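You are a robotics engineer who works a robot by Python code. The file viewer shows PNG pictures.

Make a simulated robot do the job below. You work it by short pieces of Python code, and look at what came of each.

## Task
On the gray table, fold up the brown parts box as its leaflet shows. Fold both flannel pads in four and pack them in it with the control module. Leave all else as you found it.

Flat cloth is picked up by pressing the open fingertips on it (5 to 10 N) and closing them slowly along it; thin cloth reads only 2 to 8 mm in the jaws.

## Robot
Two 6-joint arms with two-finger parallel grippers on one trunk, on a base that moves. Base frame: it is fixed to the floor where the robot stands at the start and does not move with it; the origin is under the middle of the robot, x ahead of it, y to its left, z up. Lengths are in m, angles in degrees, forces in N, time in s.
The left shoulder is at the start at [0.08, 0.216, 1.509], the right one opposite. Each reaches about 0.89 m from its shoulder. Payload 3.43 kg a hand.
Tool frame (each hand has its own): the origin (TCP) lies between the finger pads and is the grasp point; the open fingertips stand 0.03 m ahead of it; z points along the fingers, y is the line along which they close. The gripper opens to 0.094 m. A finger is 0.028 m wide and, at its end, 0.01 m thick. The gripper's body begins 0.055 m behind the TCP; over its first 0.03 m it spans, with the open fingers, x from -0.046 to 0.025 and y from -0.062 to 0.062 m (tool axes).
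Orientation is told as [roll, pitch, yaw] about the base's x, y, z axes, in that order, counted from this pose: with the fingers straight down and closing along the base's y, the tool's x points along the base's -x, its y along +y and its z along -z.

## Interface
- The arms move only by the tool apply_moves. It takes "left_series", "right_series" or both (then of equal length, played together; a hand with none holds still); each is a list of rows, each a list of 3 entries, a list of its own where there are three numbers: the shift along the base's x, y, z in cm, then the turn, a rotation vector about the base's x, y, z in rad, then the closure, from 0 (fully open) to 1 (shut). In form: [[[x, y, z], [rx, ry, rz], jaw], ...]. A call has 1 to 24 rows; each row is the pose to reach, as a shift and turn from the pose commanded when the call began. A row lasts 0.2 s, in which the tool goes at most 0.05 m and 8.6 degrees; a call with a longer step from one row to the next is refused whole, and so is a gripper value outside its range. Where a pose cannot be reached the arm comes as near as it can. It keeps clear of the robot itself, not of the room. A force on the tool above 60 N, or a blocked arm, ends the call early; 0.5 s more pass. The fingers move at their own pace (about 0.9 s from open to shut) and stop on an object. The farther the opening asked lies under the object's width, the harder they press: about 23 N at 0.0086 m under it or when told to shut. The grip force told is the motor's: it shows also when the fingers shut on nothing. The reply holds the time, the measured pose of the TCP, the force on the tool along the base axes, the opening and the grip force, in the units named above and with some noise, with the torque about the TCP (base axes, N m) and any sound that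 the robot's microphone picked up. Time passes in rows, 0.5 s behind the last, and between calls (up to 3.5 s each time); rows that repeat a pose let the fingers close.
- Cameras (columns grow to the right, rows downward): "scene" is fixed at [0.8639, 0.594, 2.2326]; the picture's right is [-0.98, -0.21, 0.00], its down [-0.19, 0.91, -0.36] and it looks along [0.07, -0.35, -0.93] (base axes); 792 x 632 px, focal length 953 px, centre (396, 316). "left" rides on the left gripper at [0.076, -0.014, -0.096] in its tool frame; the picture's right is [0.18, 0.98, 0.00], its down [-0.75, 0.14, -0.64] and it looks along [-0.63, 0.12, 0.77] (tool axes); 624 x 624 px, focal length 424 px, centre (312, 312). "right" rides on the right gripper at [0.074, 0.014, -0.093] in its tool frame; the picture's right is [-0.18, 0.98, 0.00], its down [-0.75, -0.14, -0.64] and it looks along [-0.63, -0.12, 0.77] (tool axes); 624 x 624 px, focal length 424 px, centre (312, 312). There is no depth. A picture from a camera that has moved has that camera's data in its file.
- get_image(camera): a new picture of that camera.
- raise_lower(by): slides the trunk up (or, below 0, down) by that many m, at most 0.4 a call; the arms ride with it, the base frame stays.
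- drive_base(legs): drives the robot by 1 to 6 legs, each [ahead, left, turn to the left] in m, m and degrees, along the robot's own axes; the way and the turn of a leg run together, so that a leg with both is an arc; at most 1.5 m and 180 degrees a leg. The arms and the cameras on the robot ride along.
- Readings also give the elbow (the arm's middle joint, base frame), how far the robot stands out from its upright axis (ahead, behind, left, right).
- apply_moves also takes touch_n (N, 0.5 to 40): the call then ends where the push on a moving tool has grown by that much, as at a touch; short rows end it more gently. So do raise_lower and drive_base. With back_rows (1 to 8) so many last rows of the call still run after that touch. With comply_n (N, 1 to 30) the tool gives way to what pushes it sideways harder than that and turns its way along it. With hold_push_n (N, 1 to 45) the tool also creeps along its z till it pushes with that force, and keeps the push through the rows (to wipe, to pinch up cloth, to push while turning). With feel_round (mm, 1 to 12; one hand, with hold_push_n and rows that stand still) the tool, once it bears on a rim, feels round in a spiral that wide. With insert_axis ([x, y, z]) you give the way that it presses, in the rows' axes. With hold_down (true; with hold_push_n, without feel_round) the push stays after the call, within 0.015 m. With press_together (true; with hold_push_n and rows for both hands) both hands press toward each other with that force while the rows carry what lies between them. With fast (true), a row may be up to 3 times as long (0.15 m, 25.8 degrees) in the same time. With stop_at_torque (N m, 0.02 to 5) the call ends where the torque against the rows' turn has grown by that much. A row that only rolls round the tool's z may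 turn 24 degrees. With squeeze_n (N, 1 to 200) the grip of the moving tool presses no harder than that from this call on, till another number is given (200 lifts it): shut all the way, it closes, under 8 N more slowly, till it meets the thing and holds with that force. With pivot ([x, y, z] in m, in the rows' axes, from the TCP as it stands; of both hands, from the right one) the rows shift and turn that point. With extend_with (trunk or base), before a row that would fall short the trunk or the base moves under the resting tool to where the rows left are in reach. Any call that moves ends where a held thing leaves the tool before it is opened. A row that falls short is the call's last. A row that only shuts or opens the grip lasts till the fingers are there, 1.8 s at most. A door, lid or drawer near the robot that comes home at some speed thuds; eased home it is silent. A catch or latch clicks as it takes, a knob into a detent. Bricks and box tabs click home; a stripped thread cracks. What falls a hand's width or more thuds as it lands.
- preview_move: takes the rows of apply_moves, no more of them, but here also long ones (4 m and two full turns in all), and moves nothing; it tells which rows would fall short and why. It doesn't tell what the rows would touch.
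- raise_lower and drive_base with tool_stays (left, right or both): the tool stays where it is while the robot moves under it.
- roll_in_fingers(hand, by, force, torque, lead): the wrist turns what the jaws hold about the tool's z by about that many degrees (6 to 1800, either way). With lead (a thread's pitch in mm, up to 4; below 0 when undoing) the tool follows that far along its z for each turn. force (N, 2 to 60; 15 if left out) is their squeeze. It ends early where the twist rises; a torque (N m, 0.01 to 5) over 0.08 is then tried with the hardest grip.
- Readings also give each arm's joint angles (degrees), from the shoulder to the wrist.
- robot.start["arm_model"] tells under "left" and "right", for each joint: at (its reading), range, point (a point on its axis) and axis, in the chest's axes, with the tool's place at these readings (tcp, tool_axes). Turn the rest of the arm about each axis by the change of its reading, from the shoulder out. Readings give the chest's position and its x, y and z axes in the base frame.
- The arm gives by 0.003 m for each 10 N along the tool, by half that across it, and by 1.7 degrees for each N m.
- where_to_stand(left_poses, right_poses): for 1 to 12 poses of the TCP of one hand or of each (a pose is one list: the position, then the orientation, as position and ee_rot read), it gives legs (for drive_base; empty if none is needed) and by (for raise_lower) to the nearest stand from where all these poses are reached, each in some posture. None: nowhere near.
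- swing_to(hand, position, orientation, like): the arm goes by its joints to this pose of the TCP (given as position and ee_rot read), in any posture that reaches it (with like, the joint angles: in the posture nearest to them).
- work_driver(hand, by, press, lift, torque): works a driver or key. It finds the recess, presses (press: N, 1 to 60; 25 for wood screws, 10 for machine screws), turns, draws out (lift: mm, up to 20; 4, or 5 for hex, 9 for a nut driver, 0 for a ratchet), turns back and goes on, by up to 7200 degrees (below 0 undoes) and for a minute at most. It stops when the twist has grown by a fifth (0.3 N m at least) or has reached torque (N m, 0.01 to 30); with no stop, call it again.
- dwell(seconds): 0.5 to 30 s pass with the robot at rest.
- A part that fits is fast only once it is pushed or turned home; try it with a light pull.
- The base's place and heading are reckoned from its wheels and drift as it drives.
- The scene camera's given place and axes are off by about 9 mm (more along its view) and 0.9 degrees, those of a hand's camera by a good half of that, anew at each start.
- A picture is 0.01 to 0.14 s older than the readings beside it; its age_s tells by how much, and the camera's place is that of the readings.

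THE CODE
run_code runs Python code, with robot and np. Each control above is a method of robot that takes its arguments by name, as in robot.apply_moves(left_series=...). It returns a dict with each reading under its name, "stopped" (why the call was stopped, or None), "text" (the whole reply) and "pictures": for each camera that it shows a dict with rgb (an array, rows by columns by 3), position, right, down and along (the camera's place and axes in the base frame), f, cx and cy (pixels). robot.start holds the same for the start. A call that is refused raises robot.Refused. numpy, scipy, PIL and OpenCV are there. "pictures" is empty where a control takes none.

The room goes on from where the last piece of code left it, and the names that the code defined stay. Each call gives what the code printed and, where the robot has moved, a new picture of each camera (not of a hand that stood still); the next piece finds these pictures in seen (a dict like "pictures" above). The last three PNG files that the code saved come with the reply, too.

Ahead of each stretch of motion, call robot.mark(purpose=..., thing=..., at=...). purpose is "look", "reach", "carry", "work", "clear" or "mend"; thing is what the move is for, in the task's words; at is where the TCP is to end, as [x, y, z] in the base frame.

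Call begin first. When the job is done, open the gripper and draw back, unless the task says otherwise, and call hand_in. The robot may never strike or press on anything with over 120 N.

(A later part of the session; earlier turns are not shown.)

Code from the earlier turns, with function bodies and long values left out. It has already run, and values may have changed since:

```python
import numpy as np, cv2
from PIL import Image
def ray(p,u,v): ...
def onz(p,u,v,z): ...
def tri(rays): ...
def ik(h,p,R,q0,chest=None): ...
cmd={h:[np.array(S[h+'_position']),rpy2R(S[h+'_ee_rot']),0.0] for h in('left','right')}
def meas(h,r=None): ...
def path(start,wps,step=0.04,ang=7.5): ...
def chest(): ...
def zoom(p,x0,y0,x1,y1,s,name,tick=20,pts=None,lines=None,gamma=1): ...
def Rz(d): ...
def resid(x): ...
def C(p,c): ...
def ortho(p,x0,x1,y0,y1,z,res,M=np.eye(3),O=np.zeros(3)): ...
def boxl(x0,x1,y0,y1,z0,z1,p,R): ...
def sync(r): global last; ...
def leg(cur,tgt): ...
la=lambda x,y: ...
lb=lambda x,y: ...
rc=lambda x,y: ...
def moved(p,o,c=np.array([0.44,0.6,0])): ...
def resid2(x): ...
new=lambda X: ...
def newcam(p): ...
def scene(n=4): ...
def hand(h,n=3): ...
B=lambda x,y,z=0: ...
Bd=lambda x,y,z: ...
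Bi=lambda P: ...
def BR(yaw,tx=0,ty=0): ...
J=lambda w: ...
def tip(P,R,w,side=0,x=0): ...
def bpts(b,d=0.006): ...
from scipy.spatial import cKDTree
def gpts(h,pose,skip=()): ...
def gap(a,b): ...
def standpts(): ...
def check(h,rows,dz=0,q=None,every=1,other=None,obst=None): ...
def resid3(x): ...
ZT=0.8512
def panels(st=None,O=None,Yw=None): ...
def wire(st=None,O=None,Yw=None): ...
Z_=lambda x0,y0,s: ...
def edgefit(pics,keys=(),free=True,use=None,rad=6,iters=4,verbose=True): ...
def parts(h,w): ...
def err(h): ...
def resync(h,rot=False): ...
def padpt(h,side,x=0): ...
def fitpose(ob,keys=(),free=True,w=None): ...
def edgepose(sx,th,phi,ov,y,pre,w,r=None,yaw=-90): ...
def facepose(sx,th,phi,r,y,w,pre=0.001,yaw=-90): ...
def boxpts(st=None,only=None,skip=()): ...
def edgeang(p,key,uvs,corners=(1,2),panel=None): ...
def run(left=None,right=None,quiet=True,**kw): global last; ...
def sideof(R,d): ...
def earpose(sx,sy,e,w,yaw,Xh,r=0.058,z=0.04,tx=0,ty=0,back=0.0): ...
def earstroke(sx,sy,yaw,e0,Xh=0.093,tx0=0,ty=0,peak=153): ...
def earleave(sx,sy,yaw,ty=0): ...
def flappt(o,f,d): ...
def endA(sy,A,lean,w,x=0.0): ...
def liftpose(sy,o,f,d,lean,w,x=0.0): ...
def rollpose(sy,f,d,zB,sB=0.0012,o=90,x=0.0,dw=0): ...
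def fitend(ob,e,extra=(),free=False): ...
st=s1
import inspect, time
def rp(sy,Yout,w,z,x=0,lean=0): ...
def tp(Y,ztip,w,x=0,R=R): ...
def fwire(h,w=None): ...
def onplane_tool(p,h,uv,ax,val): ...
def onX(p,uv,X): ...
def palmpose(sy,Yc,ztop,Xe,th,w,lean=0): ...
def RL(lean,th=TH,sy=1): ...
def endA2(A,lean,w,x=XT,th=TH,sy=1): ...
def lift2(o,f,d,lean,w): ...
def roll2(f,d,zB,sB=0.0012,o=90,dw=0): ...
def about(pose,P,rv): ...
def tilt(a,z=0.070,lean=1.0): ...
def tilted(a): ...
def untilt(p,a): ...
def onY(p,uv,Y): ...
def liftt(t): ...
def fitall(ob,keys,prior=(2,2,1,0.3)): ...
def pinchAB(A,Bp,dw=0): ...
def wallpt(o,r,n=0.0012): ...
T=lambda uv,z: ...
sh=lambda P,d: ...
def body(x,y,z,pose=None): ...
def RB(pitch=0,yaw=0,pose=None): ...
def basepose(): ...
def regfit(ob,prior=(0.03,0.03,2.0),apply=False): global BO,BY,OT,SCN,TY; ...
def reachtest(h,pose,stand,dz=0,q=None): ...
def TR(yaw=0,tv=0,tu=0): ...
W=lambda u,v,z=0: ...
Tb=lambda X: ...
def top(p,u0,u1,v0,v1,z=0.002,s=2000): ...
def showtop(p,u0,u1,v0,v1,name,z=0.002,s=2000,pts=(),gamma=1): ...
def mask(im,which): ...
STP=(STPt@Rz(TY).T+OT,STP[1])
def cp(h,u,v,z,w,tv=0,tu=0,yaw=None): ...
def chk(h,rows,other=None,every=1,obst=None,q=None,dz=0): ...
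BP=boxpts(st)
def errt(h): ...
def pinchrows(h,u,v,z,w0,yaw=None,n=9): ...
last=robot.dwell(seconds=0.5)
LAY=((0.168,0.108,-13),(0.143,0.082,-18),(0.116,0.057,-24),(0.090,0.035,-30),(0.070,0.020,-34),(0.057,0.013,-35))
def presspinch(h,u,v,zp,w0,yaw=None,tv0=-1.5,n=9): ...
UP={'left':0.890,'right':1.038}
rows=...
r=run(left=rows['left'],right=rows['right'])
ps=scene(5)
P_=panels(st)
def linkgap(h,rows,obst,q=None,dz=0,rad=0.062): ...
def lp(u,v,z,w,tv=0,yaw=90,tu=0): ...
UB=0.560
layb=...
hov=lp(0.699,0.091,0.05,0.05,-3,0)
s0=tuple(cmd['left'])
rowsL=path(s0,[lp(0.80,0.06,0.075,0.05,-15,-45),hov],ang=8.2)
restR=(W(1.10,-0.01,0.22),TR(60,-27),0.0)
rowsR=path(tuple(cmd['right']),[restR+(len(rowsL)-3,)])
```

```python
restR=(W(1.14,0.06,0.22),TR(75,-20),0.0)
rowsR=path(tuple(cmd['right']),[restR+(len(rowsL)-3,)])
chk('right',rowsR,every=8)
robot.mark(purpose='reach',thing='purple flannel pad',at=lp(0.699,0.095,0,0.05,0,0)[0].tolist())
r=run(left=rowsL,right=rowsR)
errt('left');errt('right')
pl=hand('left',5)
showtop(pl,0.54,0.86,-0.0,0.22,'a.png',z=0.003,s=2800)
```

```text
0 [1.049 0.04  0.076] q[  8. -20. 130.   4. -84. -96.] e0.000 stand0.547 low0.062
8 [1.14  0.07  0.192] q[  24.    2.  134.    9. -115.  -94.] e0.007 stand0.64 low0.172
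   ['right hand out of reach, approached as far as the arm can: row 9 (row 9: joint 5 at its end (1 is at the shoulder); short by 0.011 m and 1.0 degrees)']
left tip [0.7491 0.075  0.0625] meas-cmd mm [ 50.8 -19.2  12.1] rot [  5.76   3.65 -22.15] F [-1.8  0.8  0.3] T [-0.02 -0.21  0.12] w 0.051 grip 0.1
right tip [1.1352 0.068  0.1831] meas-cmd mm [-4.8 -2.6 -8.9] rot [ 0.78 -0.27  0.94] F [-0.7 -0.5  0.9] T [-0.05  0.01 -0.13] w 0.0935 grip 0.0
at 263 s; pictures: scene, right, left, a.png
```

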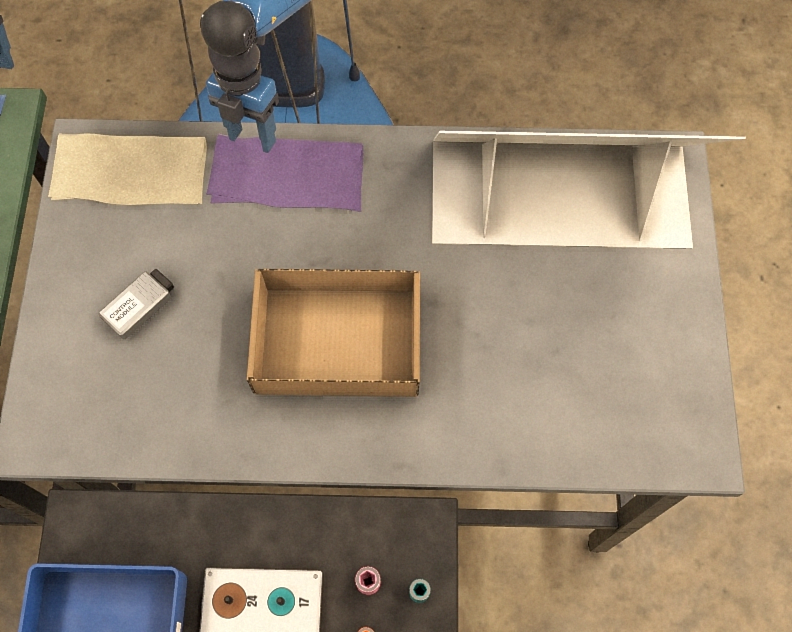

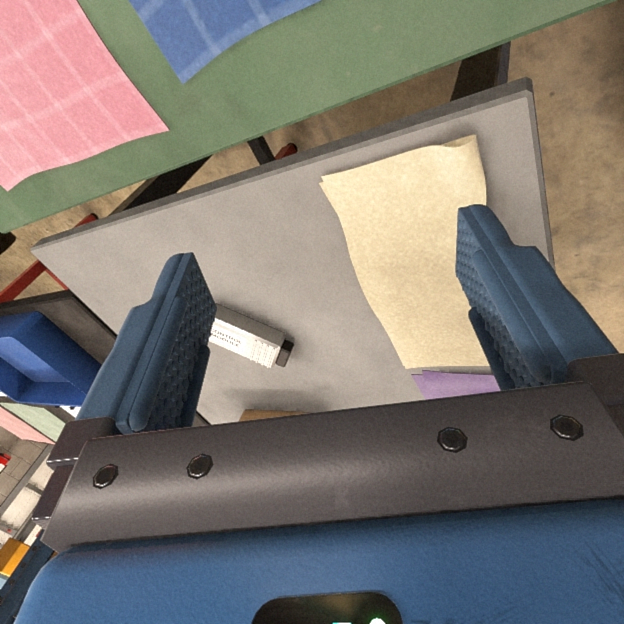

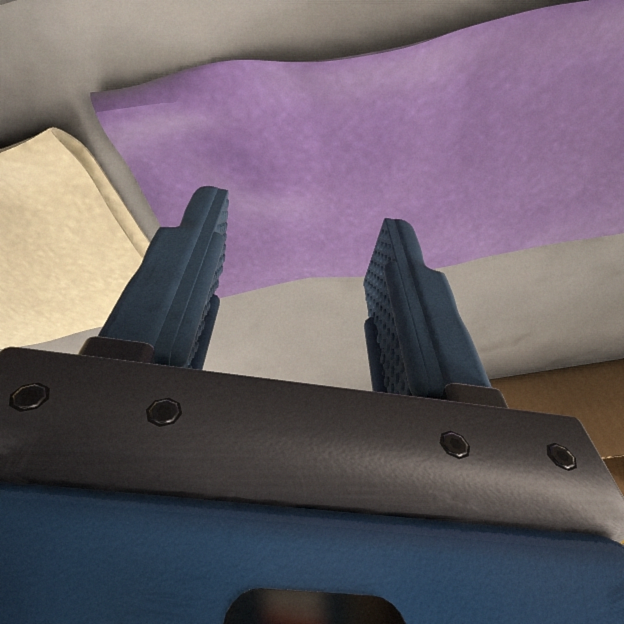

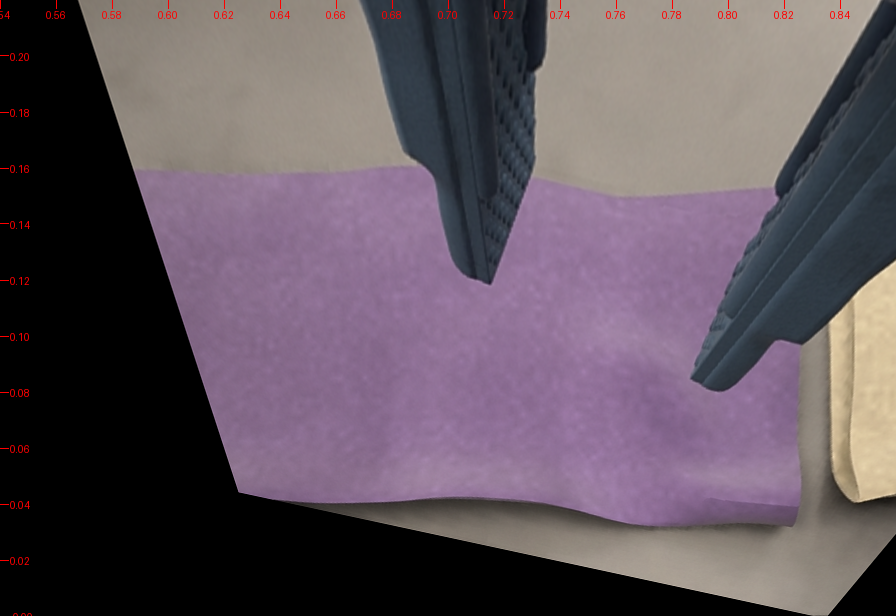

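```python
for h in('left','right'): cmd[h][0],cmd[h][1]=meas(h)
cmd['left'][2]=J(0.05)
rowsL=path(tuple(cmd['left']),[lp(0.699,0.096,0.042,0.052,-2.5,-1.5)],ang=8.2)+presspinch('left',0.699,0.099,-0.003,0.052,yaw=-1.5,tv0=-1)
print(len(rowsL));chk('left',rowsL[:6],every=2)
robot.mark(purpose='work',thing='purple flannel pad: pinch both layers across the middle',at=rowsL[-1][0].tolist())
r=run(left=rowsL)
errt('left');print(r['t'])
ps=scene(5);showtop(ps,0.54,0.88,-0.03,0.22,'a.png',s=2800)
```

```text
20
0 [0.732 0.082 0.056] q[ -24.    4.  107.   -4. -105.    7.] e0.000 stand0.216 low0.052
2 [0.699 0.096 0.042] q[ -17.    6.  102.   -1. -106.   15.] e0.000 stand0.182 low0.041
4 [0.699 0.099 0.01 ] q[ -17.    7.   95.   -0. -102.   15.] e0.000 stand0.181 low0.010
5 [0.699 0.099 0.003] q[ -17.    7.   94.   -0. -101.   15.] e0.000 stand0.181 low0.003
left tip [0.6992 0.0991 0.0009] meas-cmd mm [ 0.2 -0.   4.1] rot [ 0.3  -0.01 -0.12] F [ 0.1  0.2 11.6] T [0.09 0.24 0.15] w 0.012 grip 22.2
268.6
at 269 s; pictures: scene, left, a.png
```

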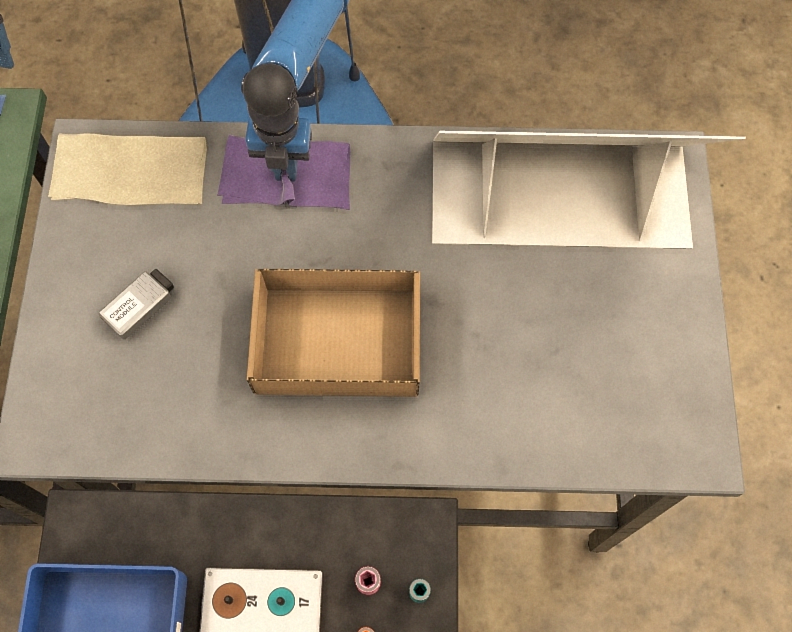

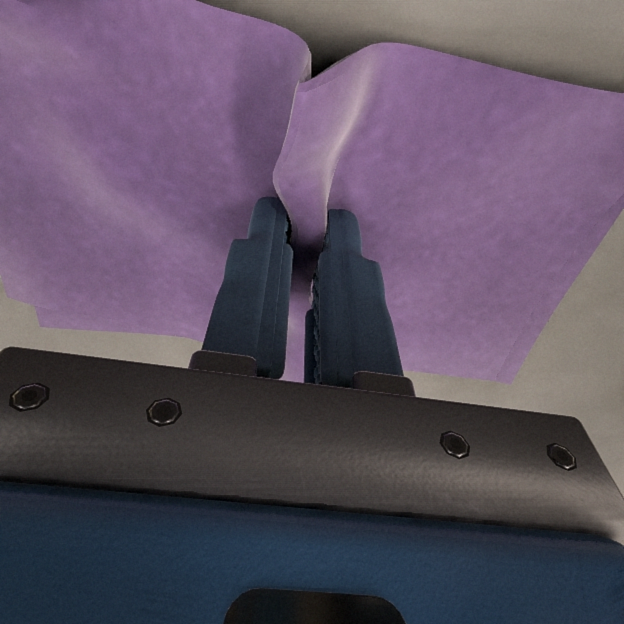

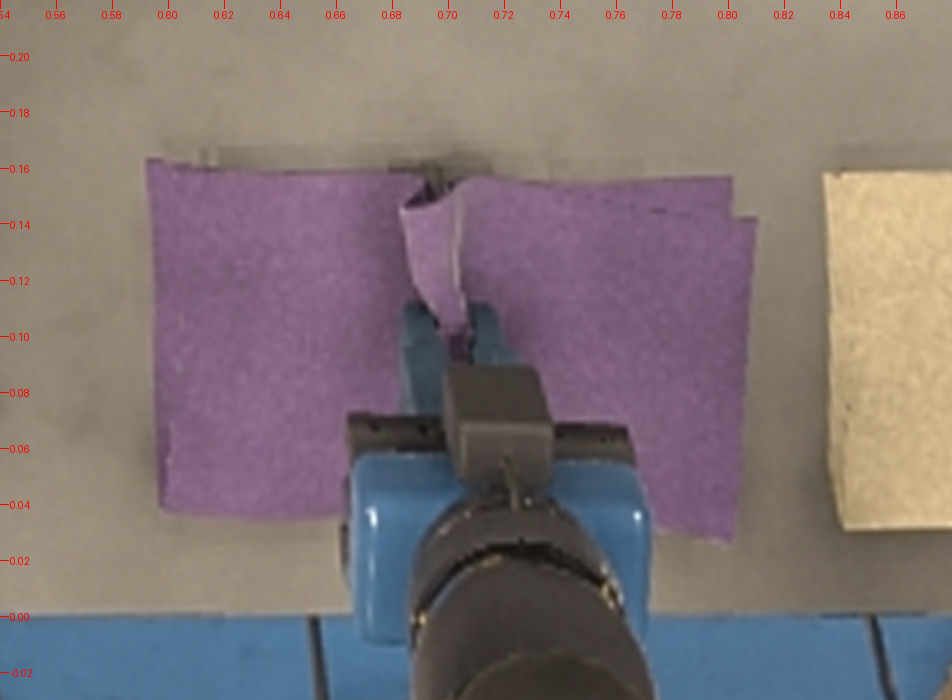

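```python
rowsL=path(tuple(cmd['left']),[lp(0.699,0.099,0.008,0,0,-1.5),lp(0.698,0.105,0.05,0,-3,-1.5),lp(0.695,0.122,0.095,0,-8,0),lp(0.688,0.150,0.135,0,-14,6)],step=0.025)
chk('left',rowsL,every=3)
robot.mark(purpose='work',thing='purple flannel pad: second fold',at=rowsL[-1][0].tolist())
r=run(left=rowsL)
errt('left');print(r['t'])
ps=scene(5);zoom(ps,210,100,370,260,5,'a.png',gamma=0.7)
```

```text
0 [0.699 0.099 0.008] q[ -17.    8.   94.    0. -102.   15.] e0.000 stand0.181 low0.008
3 [0.697 0.114 0.072] q[ -16.    8.  105.   -2. -108.   15.] e0.000 stand0.18 low0.071
6 [0.688 0.15  0.135] q[ -15.   11.  112.   -4. -110.   19.] e0.000 stand0.169 low0.131
left tip [0.6875 0.1499 0.1354] meas-cmd mm [-0.6 -0.1  0.4] rot [-0.   -0.2  -0.15] F [0.1 1.2 0.6] T [-0.1  -0.01 -0.23] w 0.0118 grip 21.7
270.4
at 272 s; pictures: scene, left, a.png
```

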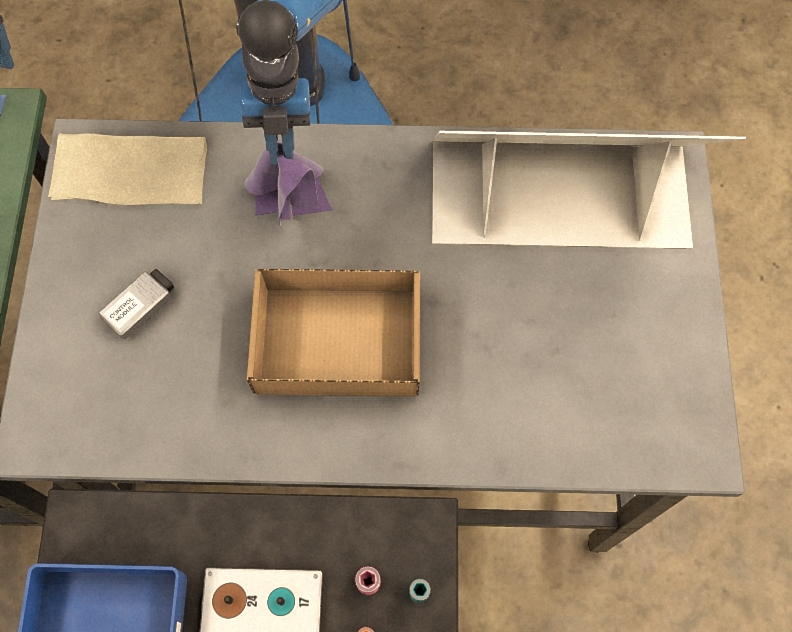

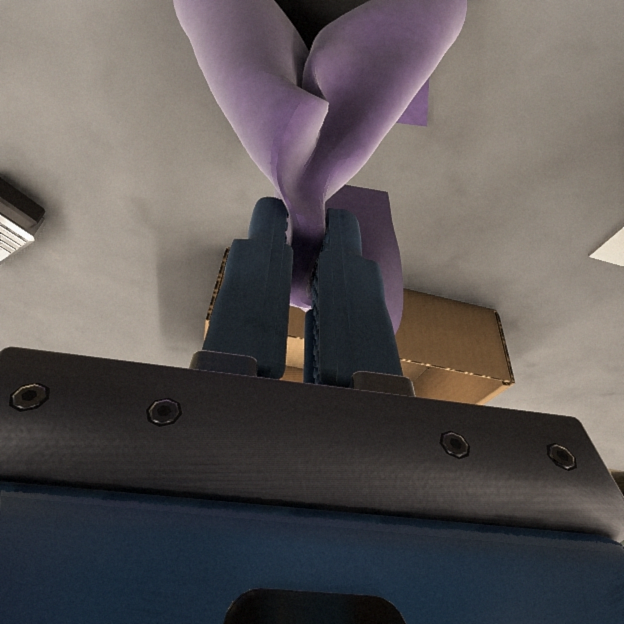

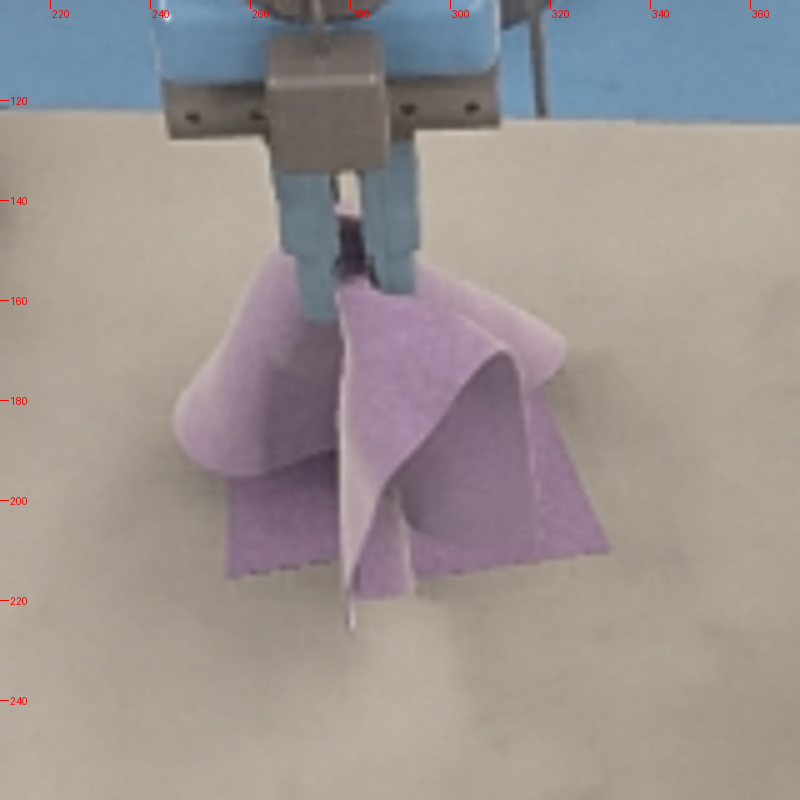

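```python
pl=hand('left',6);pr=hand('right',6);ps=scene(12)
zoom(ps,230,130,350,240,8,'a.png',gamma=0.6,tick=10)
zoom(pl,160,0,480,350,3,'b.png',gamma=0.6)
Image.fromarray(pr['rgb']).save('c.png')
```

```text
at 272 s; pictures: a.png, b.png, c.png
```

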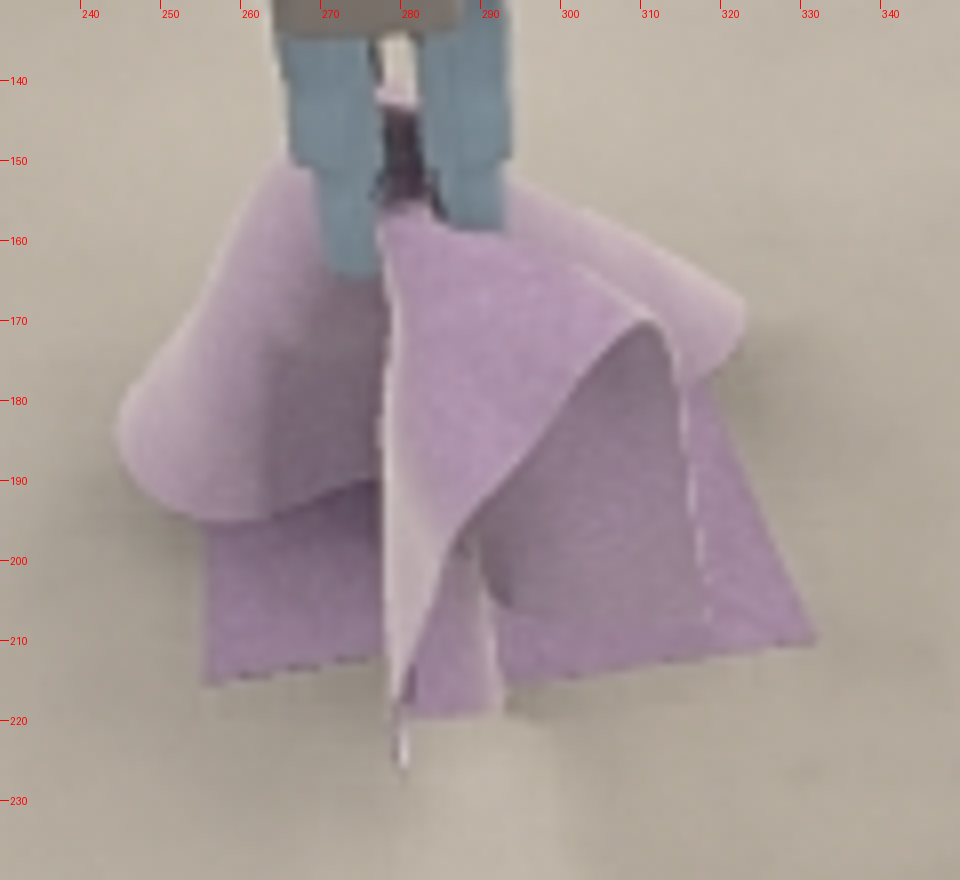

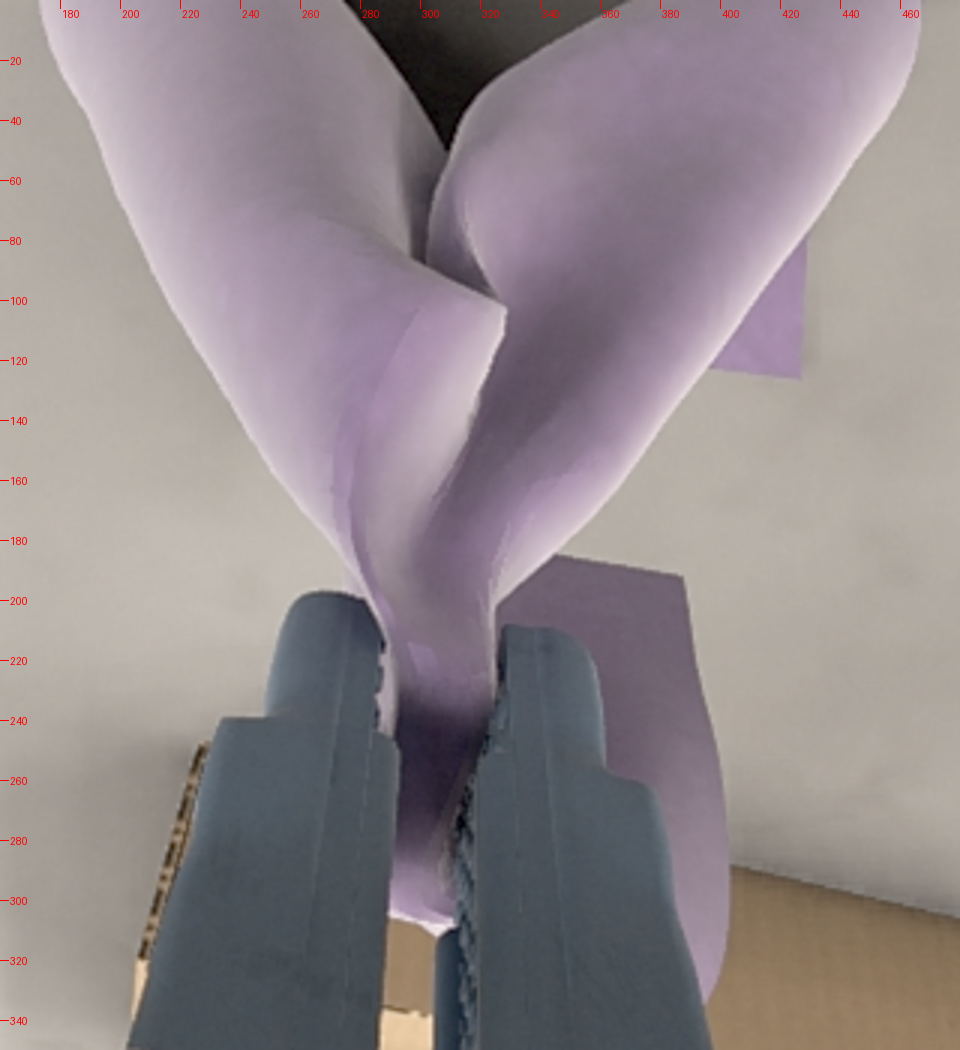

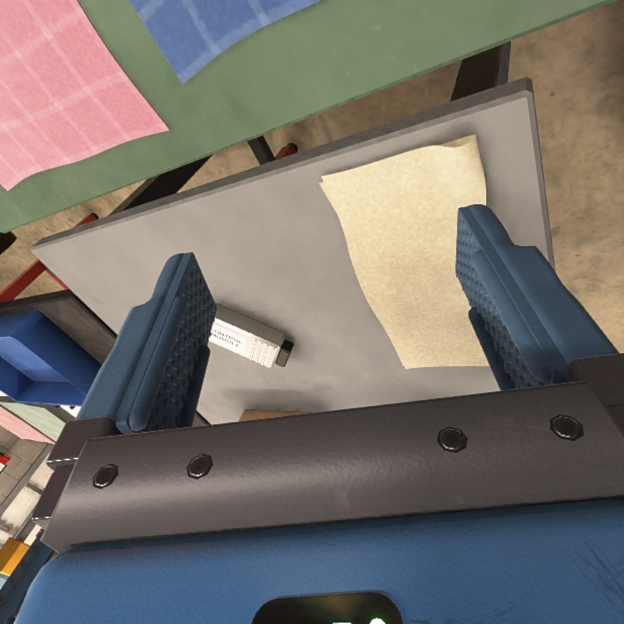

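```python
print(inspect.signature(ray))
def tr(*obs):
    X,e=tri([ray(p,*uv) for p,uv in obs]);return Tb(X).round(3),np.round(e,4),round(float(np.linalg.norm(X-(meas('left')[0]+meas('left')[1]@[0,0,0.03]))),3)
print('A',tr((ps,(332,210.3)),(pl,(427,126))))
print('B',tr((ps,(319,211)),(pl,(388,192))))
print('on table',[Tb(onz(ps,*uv,ZT+0.001)).round(3) for uv in((255.5,215.5),(332,210.3),(280,226),(293,219))])
```

```text
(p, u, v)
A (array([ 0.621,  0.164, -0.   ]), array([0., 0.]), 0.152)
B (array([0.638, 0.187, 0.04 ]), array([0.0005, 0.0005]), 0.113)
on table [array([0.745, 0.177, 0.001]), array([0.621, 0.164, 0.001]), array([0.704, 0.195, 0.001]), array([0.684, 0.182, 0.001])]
at 272 s; pictures: none, as the robot has not moved
```

```python
rowsL=path(tuple(cmd['left']),[lp(0.690,0.112,0.095,0,-16,2),lp(0.692,0.082,0.058,0,-18,0),lp(0.692,0.066,0.034,0,-18,0)],step=0.025)
rowsL+=[lp(0.692,0.066,0.034,0.03,-18,0),lp(0.692,0.064,0.040,0.036,-18,0),lp(0.692,0.060,0.062,0.04,-18,-4),lp(0.688,0.066,0.088,0.04,-17,-11)]
n0=len(rowsL)
rowsL+=path(rowsL[-1],[lp(0.617,0.148,0.085,0.04,-8,-90)],ang=8.2)
rowsR=[tuple(cmd['right'])]*(n0-2)+path(tuple(cmd['right']),[lp(0.785,0.160,0.085,0.04,-8,90)+(len(rowsL)-n0+2,)])
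chk('left',rowsL,rowsR,3);chk('right',rowsR,rowsL,4)
```

```text
0 [0.689 0.137 0.122] q[ -16.    8.  113.   -4. -107.   19.] e0.000 stand0.17 low0.118 other(0.348, 'body', 'blk')
3 [0.691 0.097 0.076] q[-19.  -2. 116.  -5. -98.  18.] e0.000 stand0.175 low0.072 other(0.347, 'body', 'blk')
6 [0.692 0.066 0.034] q[-21.  -8. 115.  -6. -89.  20.] e0.000 stand0.178 low0.030 other(0.353, 'body', 'blk')
9 [0.692 0.06  0.062] q[-21.  -8. 120.  -6. -95.  16.] e0.000 stand0.183 low0.057 other(0.316, 'body', 'blk')
12 [0.674 0.082 0.087] q[ -16.   -3.  120.   -3. -102.  -13.] e0.000 stand0.16 low0.081 other(0.242, 'body', 'blk')
15 [0.653 0.107 0.086] q[ -10.    2.  115.   -1. -104.  -41.] e0.000 stand0.134 low0.080 other(0.182, 'wrist', 'blk')
18 [0.632 0.132 0.086] q[  -6.    7.  109.   -0. -106.  -68.] e0.000 stand0.082 low0.080 other(0.118, 'blk', 'blk')
20 [0.617 0.148 0.085] q[  -5.   10.  105.   -1. -107.  -86.] e0.000 stand0.053 low0.081 other(0.076, 'blk', 'blk')
0 [1.135 0.068 0.183] q[  24.    1.  134.    9. -115.  -94.] e0.001 stand0.635 low0.162 other(0.348, 'blk', 'body')
4 [1.135 0.068 0.183] q[  24.    1.  134.    9. -115.  -94.] e0.001 stand0.635 low0.162 other(0.349, 'blk', 'body')
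8 [1.135 0.068 0.183] q[  24.    1.  134.    9. -115.  -94.] e0.001 stand0.635 low0.162 other(0.351, 'blk', 'body')
12 [1.018 0.099 0.15 ] q[   1.    1.  127.    1. -112.  -81.] e0.000 stand0.513 low0.136 other(0.242, 'blk', 'body')
16 [0.902 0.129 0.118] q[ -17.    9.  112.   -3. -109.  -69.] e0.000 stand0.392 low0.109 other(0.162, 'blk', 'wrist')
20 [0.785 0.16  0.085] q[ -29.   21.   90.   -4. -103.  -62.] e0.000 stand0.274 low0.081 other(0.076, 'blk', 'blk')
at 272 s; pictures: none, as the robot has not moved
```

```python
robot.mark(purpose='mend',thing='purple flannel pad: set it down to take it up again by two corners',at=rowsL[-1][0].tolist())
r=run(left=rowsL,right=rowsR)
errt('left');errt('right');print(r['t'])
ps=scene(6);pl=hand('left',5);pr=hand('right',5)
showtop(ps,0.56,0.84,-0.04,0.24,'a.png',s=3000,z=0.001,gamma=0.8);showtop(pl,0.56,0.84,-0.04,0.24,'b.png',s=3000,z=0.001);showtop(pr,0.56,0.84,-0.04,0.24,'c.png',s=3000,z=0.001)
```

```text
left tip [0.6167 0.1475 0.0847] meas-cmd mm [-0.4 -0.4 -0.3] rot [-0.3   0.   -0.22] F [-0.9  0.6  1.4] T [0.05 0.   0.03] w 0.0397 grip 0.0
right tip [0.7846 0.1595 0.0854] meas-cmd mm [-0.5 -0.5  0.4] rot [-0.   -0.1  -0.02] F [ 1.  -0.8  0.5] T [-0.09  0.24  0.03] w 0.0396 grip 0.0
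276.9
at 277 s; pictures: scene, right, left, a.png, b.png, c.png
```

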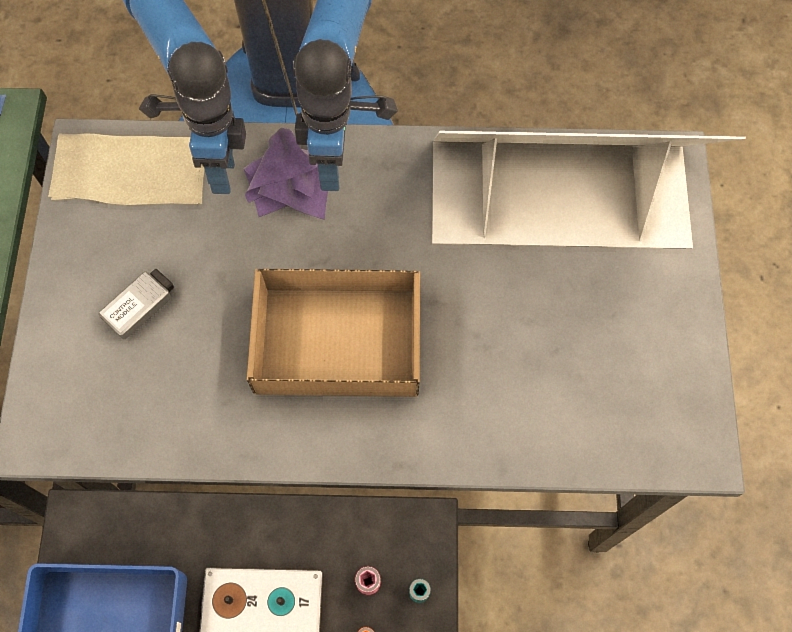

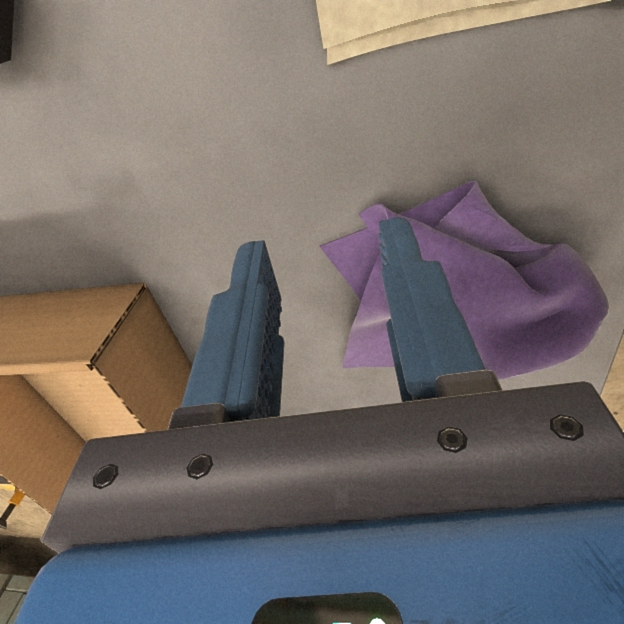

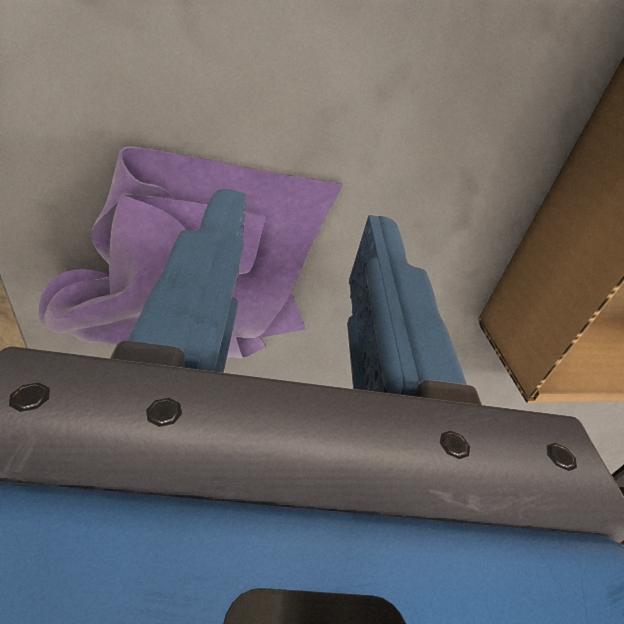

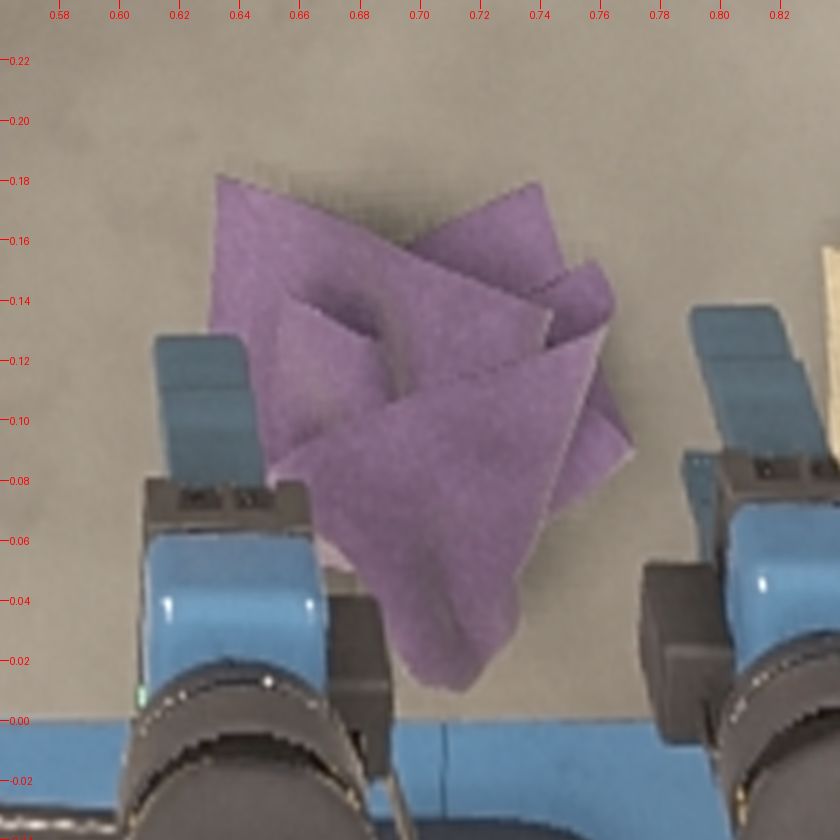

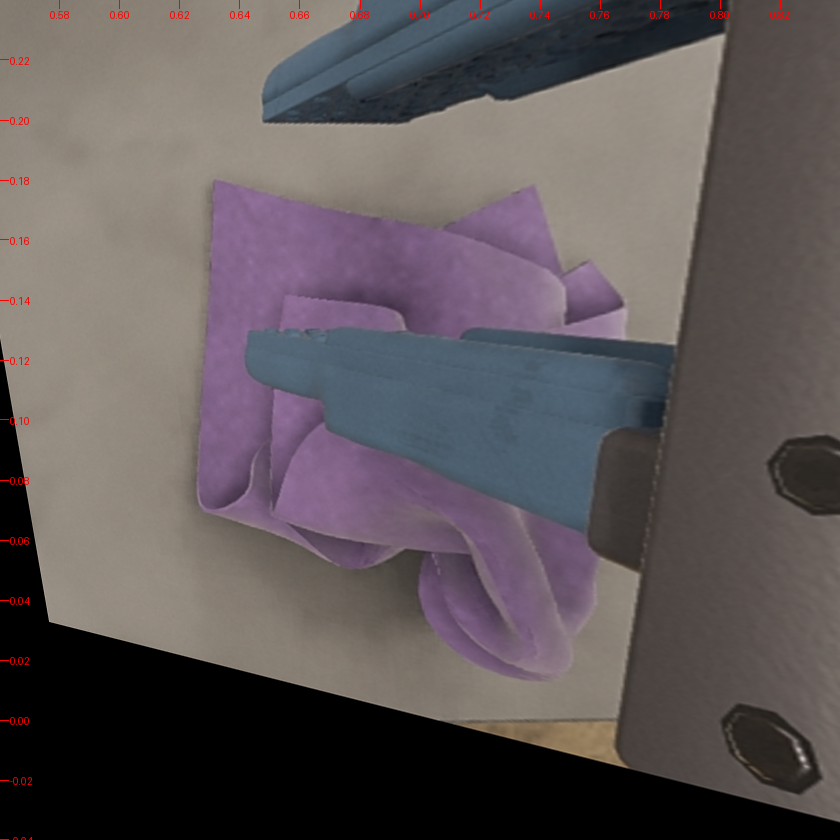

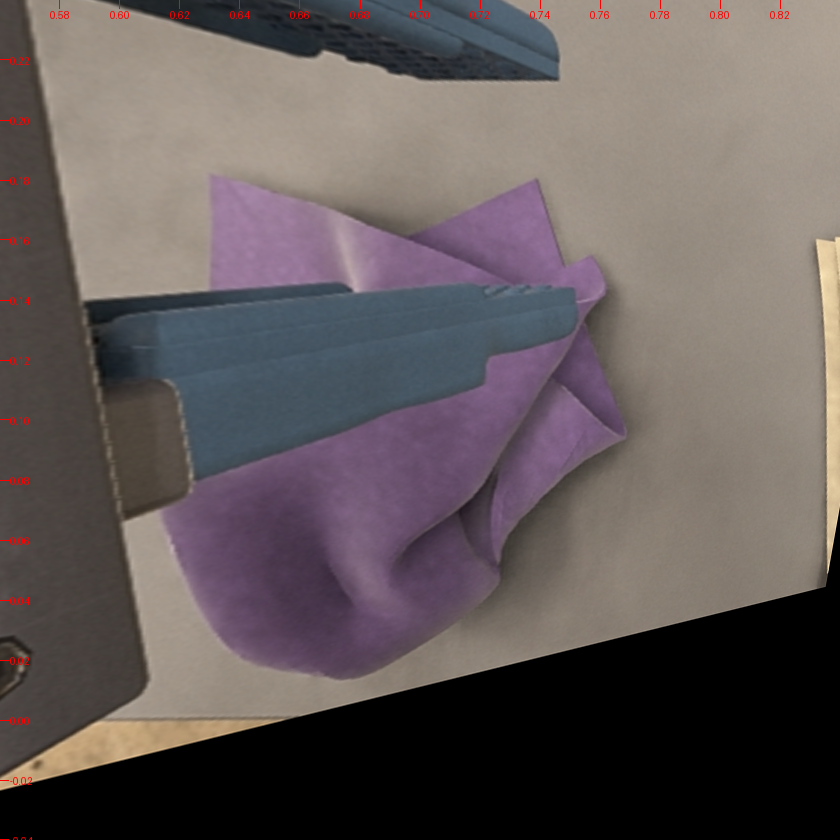

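```python
rowsL=path(tuple(cmd['left']),[lp(0.633,0.149,0.045,0.039,-3,-90)],step=0.022)+presspinch('left',0.636,0.150,-0.003,0.039,yaw=-90,tv0=-1,n=6)
chk('left',rowsL,tuple(cmd['right']),6)
robot.mark(purpose='mend',thing='purple flannel pad: pinch its left corner',at=rowsL[-1][0].tolist())
r=run(left=rowsL)
errt('left');print(r['t'])
```

```text
0 [0.625 0.149 0.065] q[  -6.   11.  100.   -1. -106.  -85.] e0.000 stand0.06 low0.062 other(0.068, 'blk', 'blk')
6 [ 0.636  0.15  -0.002] q[ -7.  13.  85.   0. -98. -83.] e0.000 stand0.071 low-0.002 other(0.065, 'wrist', 'blk')
12 [ 0.636  0.15  -0.003] q[ -7.  13.  85.   0. -98. -83.] e0.000 stand0.071 low-0.003 other(0.065, 'wrist', 'blk')
15 [ 0.636  0.15  -0.003] q[ -7.  13.  85.   0. -98. -83.] e0.000 stand0.071 low-0.003 other(0.065, 'wrist', 'blk')
left tip [0.6361 0.1499 0.0005] meas-cmd mm [ 0.  -0.   3.7] rot [-0.1  -0.2  -0.12] F [-1.6  0.7 11.9] T [-0.13 -0.01  0.23] w 0.005 grip 2.1
286.1
at 286 s; pictures: scene, left
```

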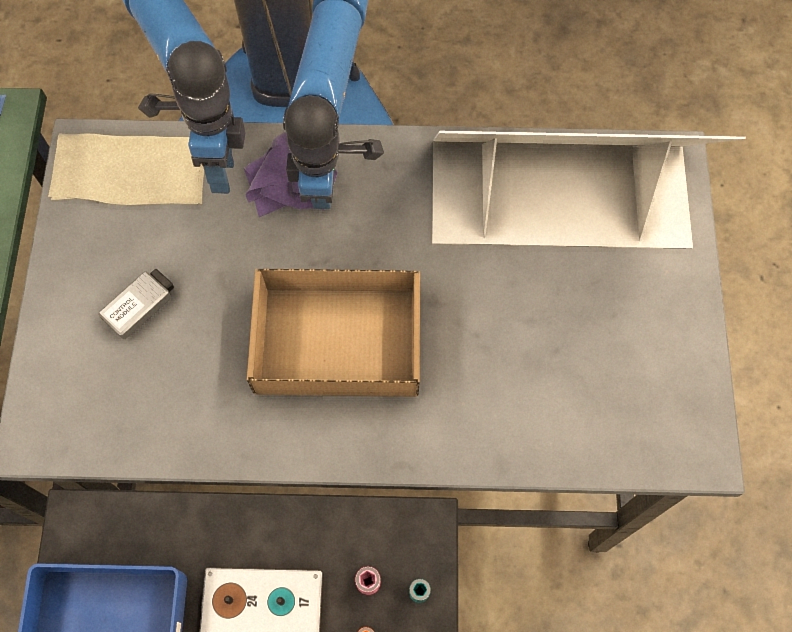

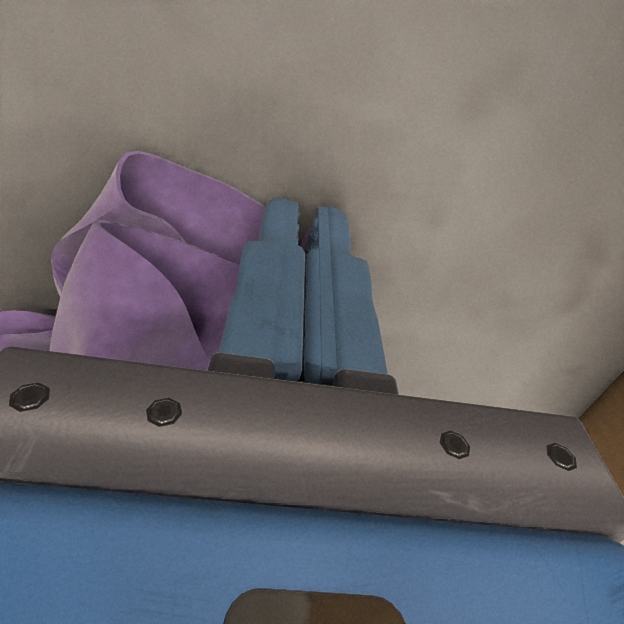

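```python
rowsL=path(tuple(cmd['left']),[lp(0.636,0.150,0.002,0,0,-90),lp(0.636,0.150,0.007,0,0,-90),lp(0.634,0.152,0.014,0,0,-90),lp(0.622,0.168,0.030,0,-2,-90),lp(0.598,0.198,0.042,0,-4,-90)],step=0.02)
chk('left',rowsL,tuple(cmd['right']),6,BP)
robot.mark(purpose='mend',thing='purple flannel pad: draw the left corner aside',at=rowsL[-1][0].tolist())
r=run(left=rowsL)
errt('left');print(r['t'])
ps=scene(6);pr=hand('right',5)
showtop(ps,0.56,0.84,-0.04,0.24,'a.png',s=3000,z=0.001,gamma=0.8);showtop(pr,0.56,0.84,-0.04,0.24,'c.png',s=3000,z=0.001)
```

```text
0 [0.636 0.15  0.002] q[ -7.  14.  85.   0. -99. -83.] e0.000 stand0.071 low0.002 other(0.065, 'wrist', 'blk') box(0.105, 'body', 'wF')
6 [0.598 0.198 0.042] q[  -2.   19.   85.   -0. -100.  -89.] e0.000 stand0.036 low0.041 other(0.095, 'blk', 'blk') box(0.084, 'body', 'wF')
left tip [0.5974 0.1978 0.0424] meas-cmd mm [-0.6 -0.2  0.4] rot [-0.   -0.   -0.12] F [-0.5  1.3  1.3] T [-0.24  0.14  0.09] w 0.0025 grip 23.0
288.1
at 288 s; pictures: scene, left, a.png, c.png
```

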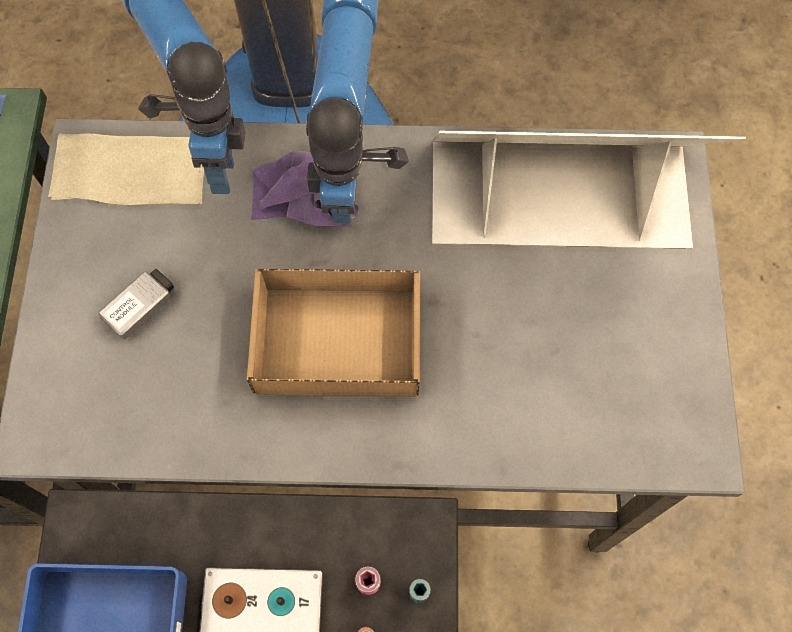

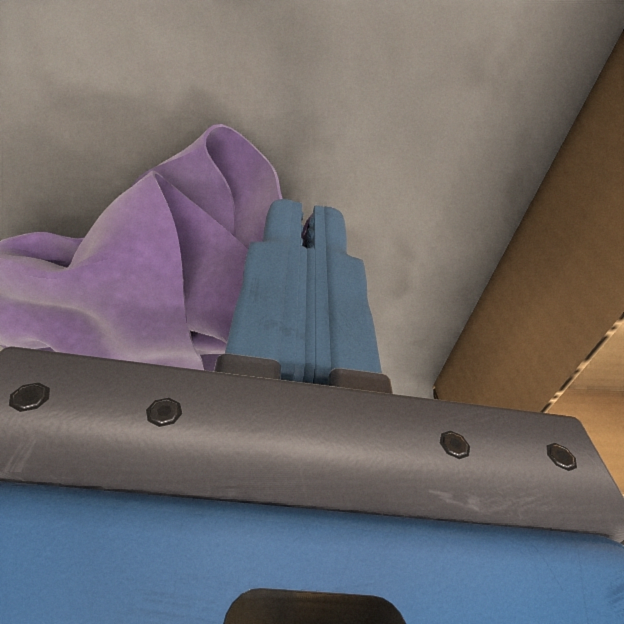

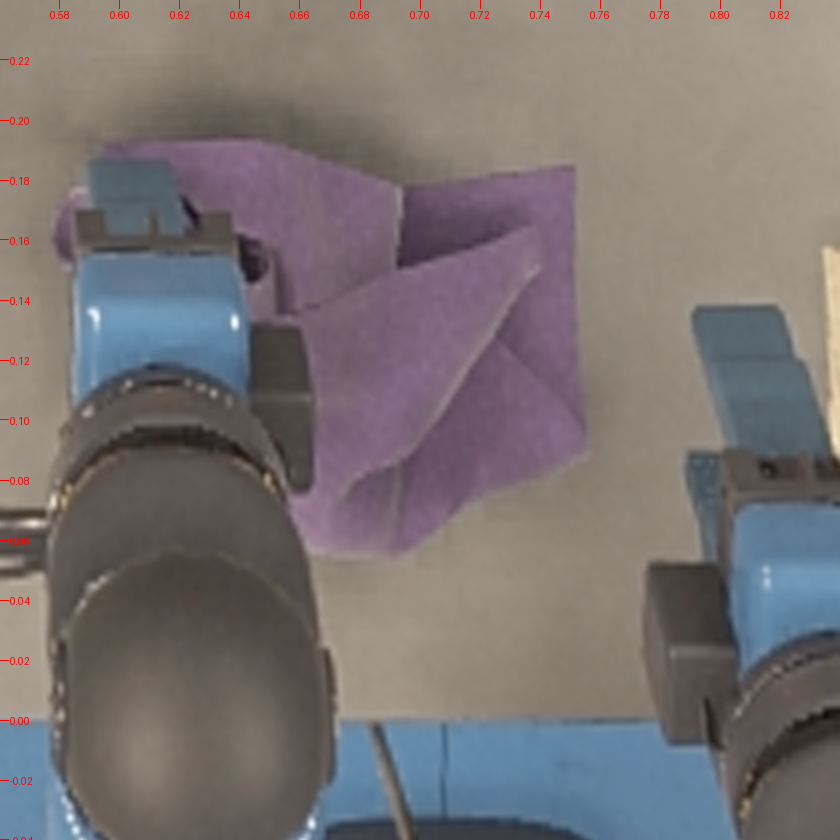

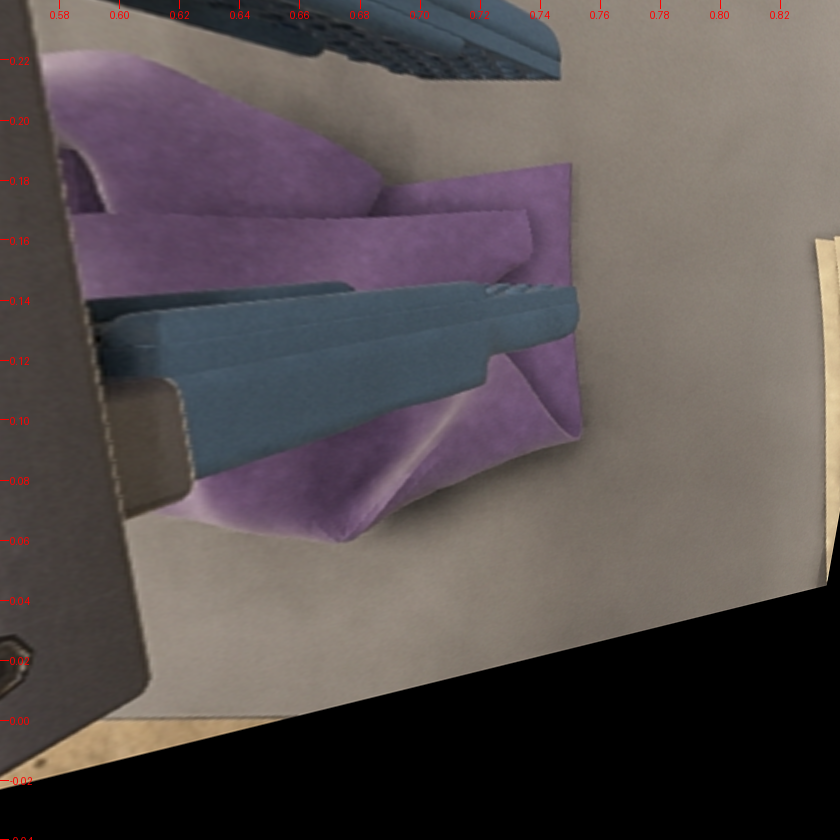

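```python
rowsL=path(tuple(cmd['left']),[lp(0.598,0.203,0.080,0,-7,-90)+(4,)],step=0.02)
rowsR=path(tuple(cmd['right']),[lp(0.755,0.158,0.05,0.039,-3,90)+(4,)],step=0.022)
chk('left',rowsL,rowsR,6,BP)
robot.mark(purpose='mend',thing='purple flannel pad: reach its right corner',at=rowsR[-1][0].tolist())
r=run(left=rowsL,right=rowsR)
errt('left');errt('right')
ps=scene(6);pr=hand('right',5)
showtop(pr,0.62,0.82,0.04,0.24,'c.png',s=4000,z=0.001)
```

```text
0 [0.598 0.199 0.051] q[  -2.   19.   87.   -0. -101.  -89.] e0.000 stand0.034 low0.051 other(0.088, 'blk', 'blk') box(0.092, 'body', 'wF')
3 [0.598 0.203 0.08 ] q[  -2.   19.   92.   -0. -104.  -89.] e0.000 stand0.033 low0.079 other(0.065, 'blk', 'blk') box(0.093, 'f+', 'wF')
left tip [0.5974 0.2022 0.0798] meas-cmd mm [-0.5 -0.6 -0.2] rot [-0.3   0.1  -0.12] F [-0.9 -0.1  1.4] T [ 0.06 -0.02 -0.12] w 0.0025 grip 23.3
right tip [0.7547 0.1579 0.0501] meas-cmd mm [-0.5 -0.3  0. ] rot [ 0.3  -0.4  -0.12] F [ 0.4 -1.  -0.1] T [ 0.22  0.17 -0.07] w 0.0396 grip 0.0
at 290 s; pictures: scene, right, left, c.png
```

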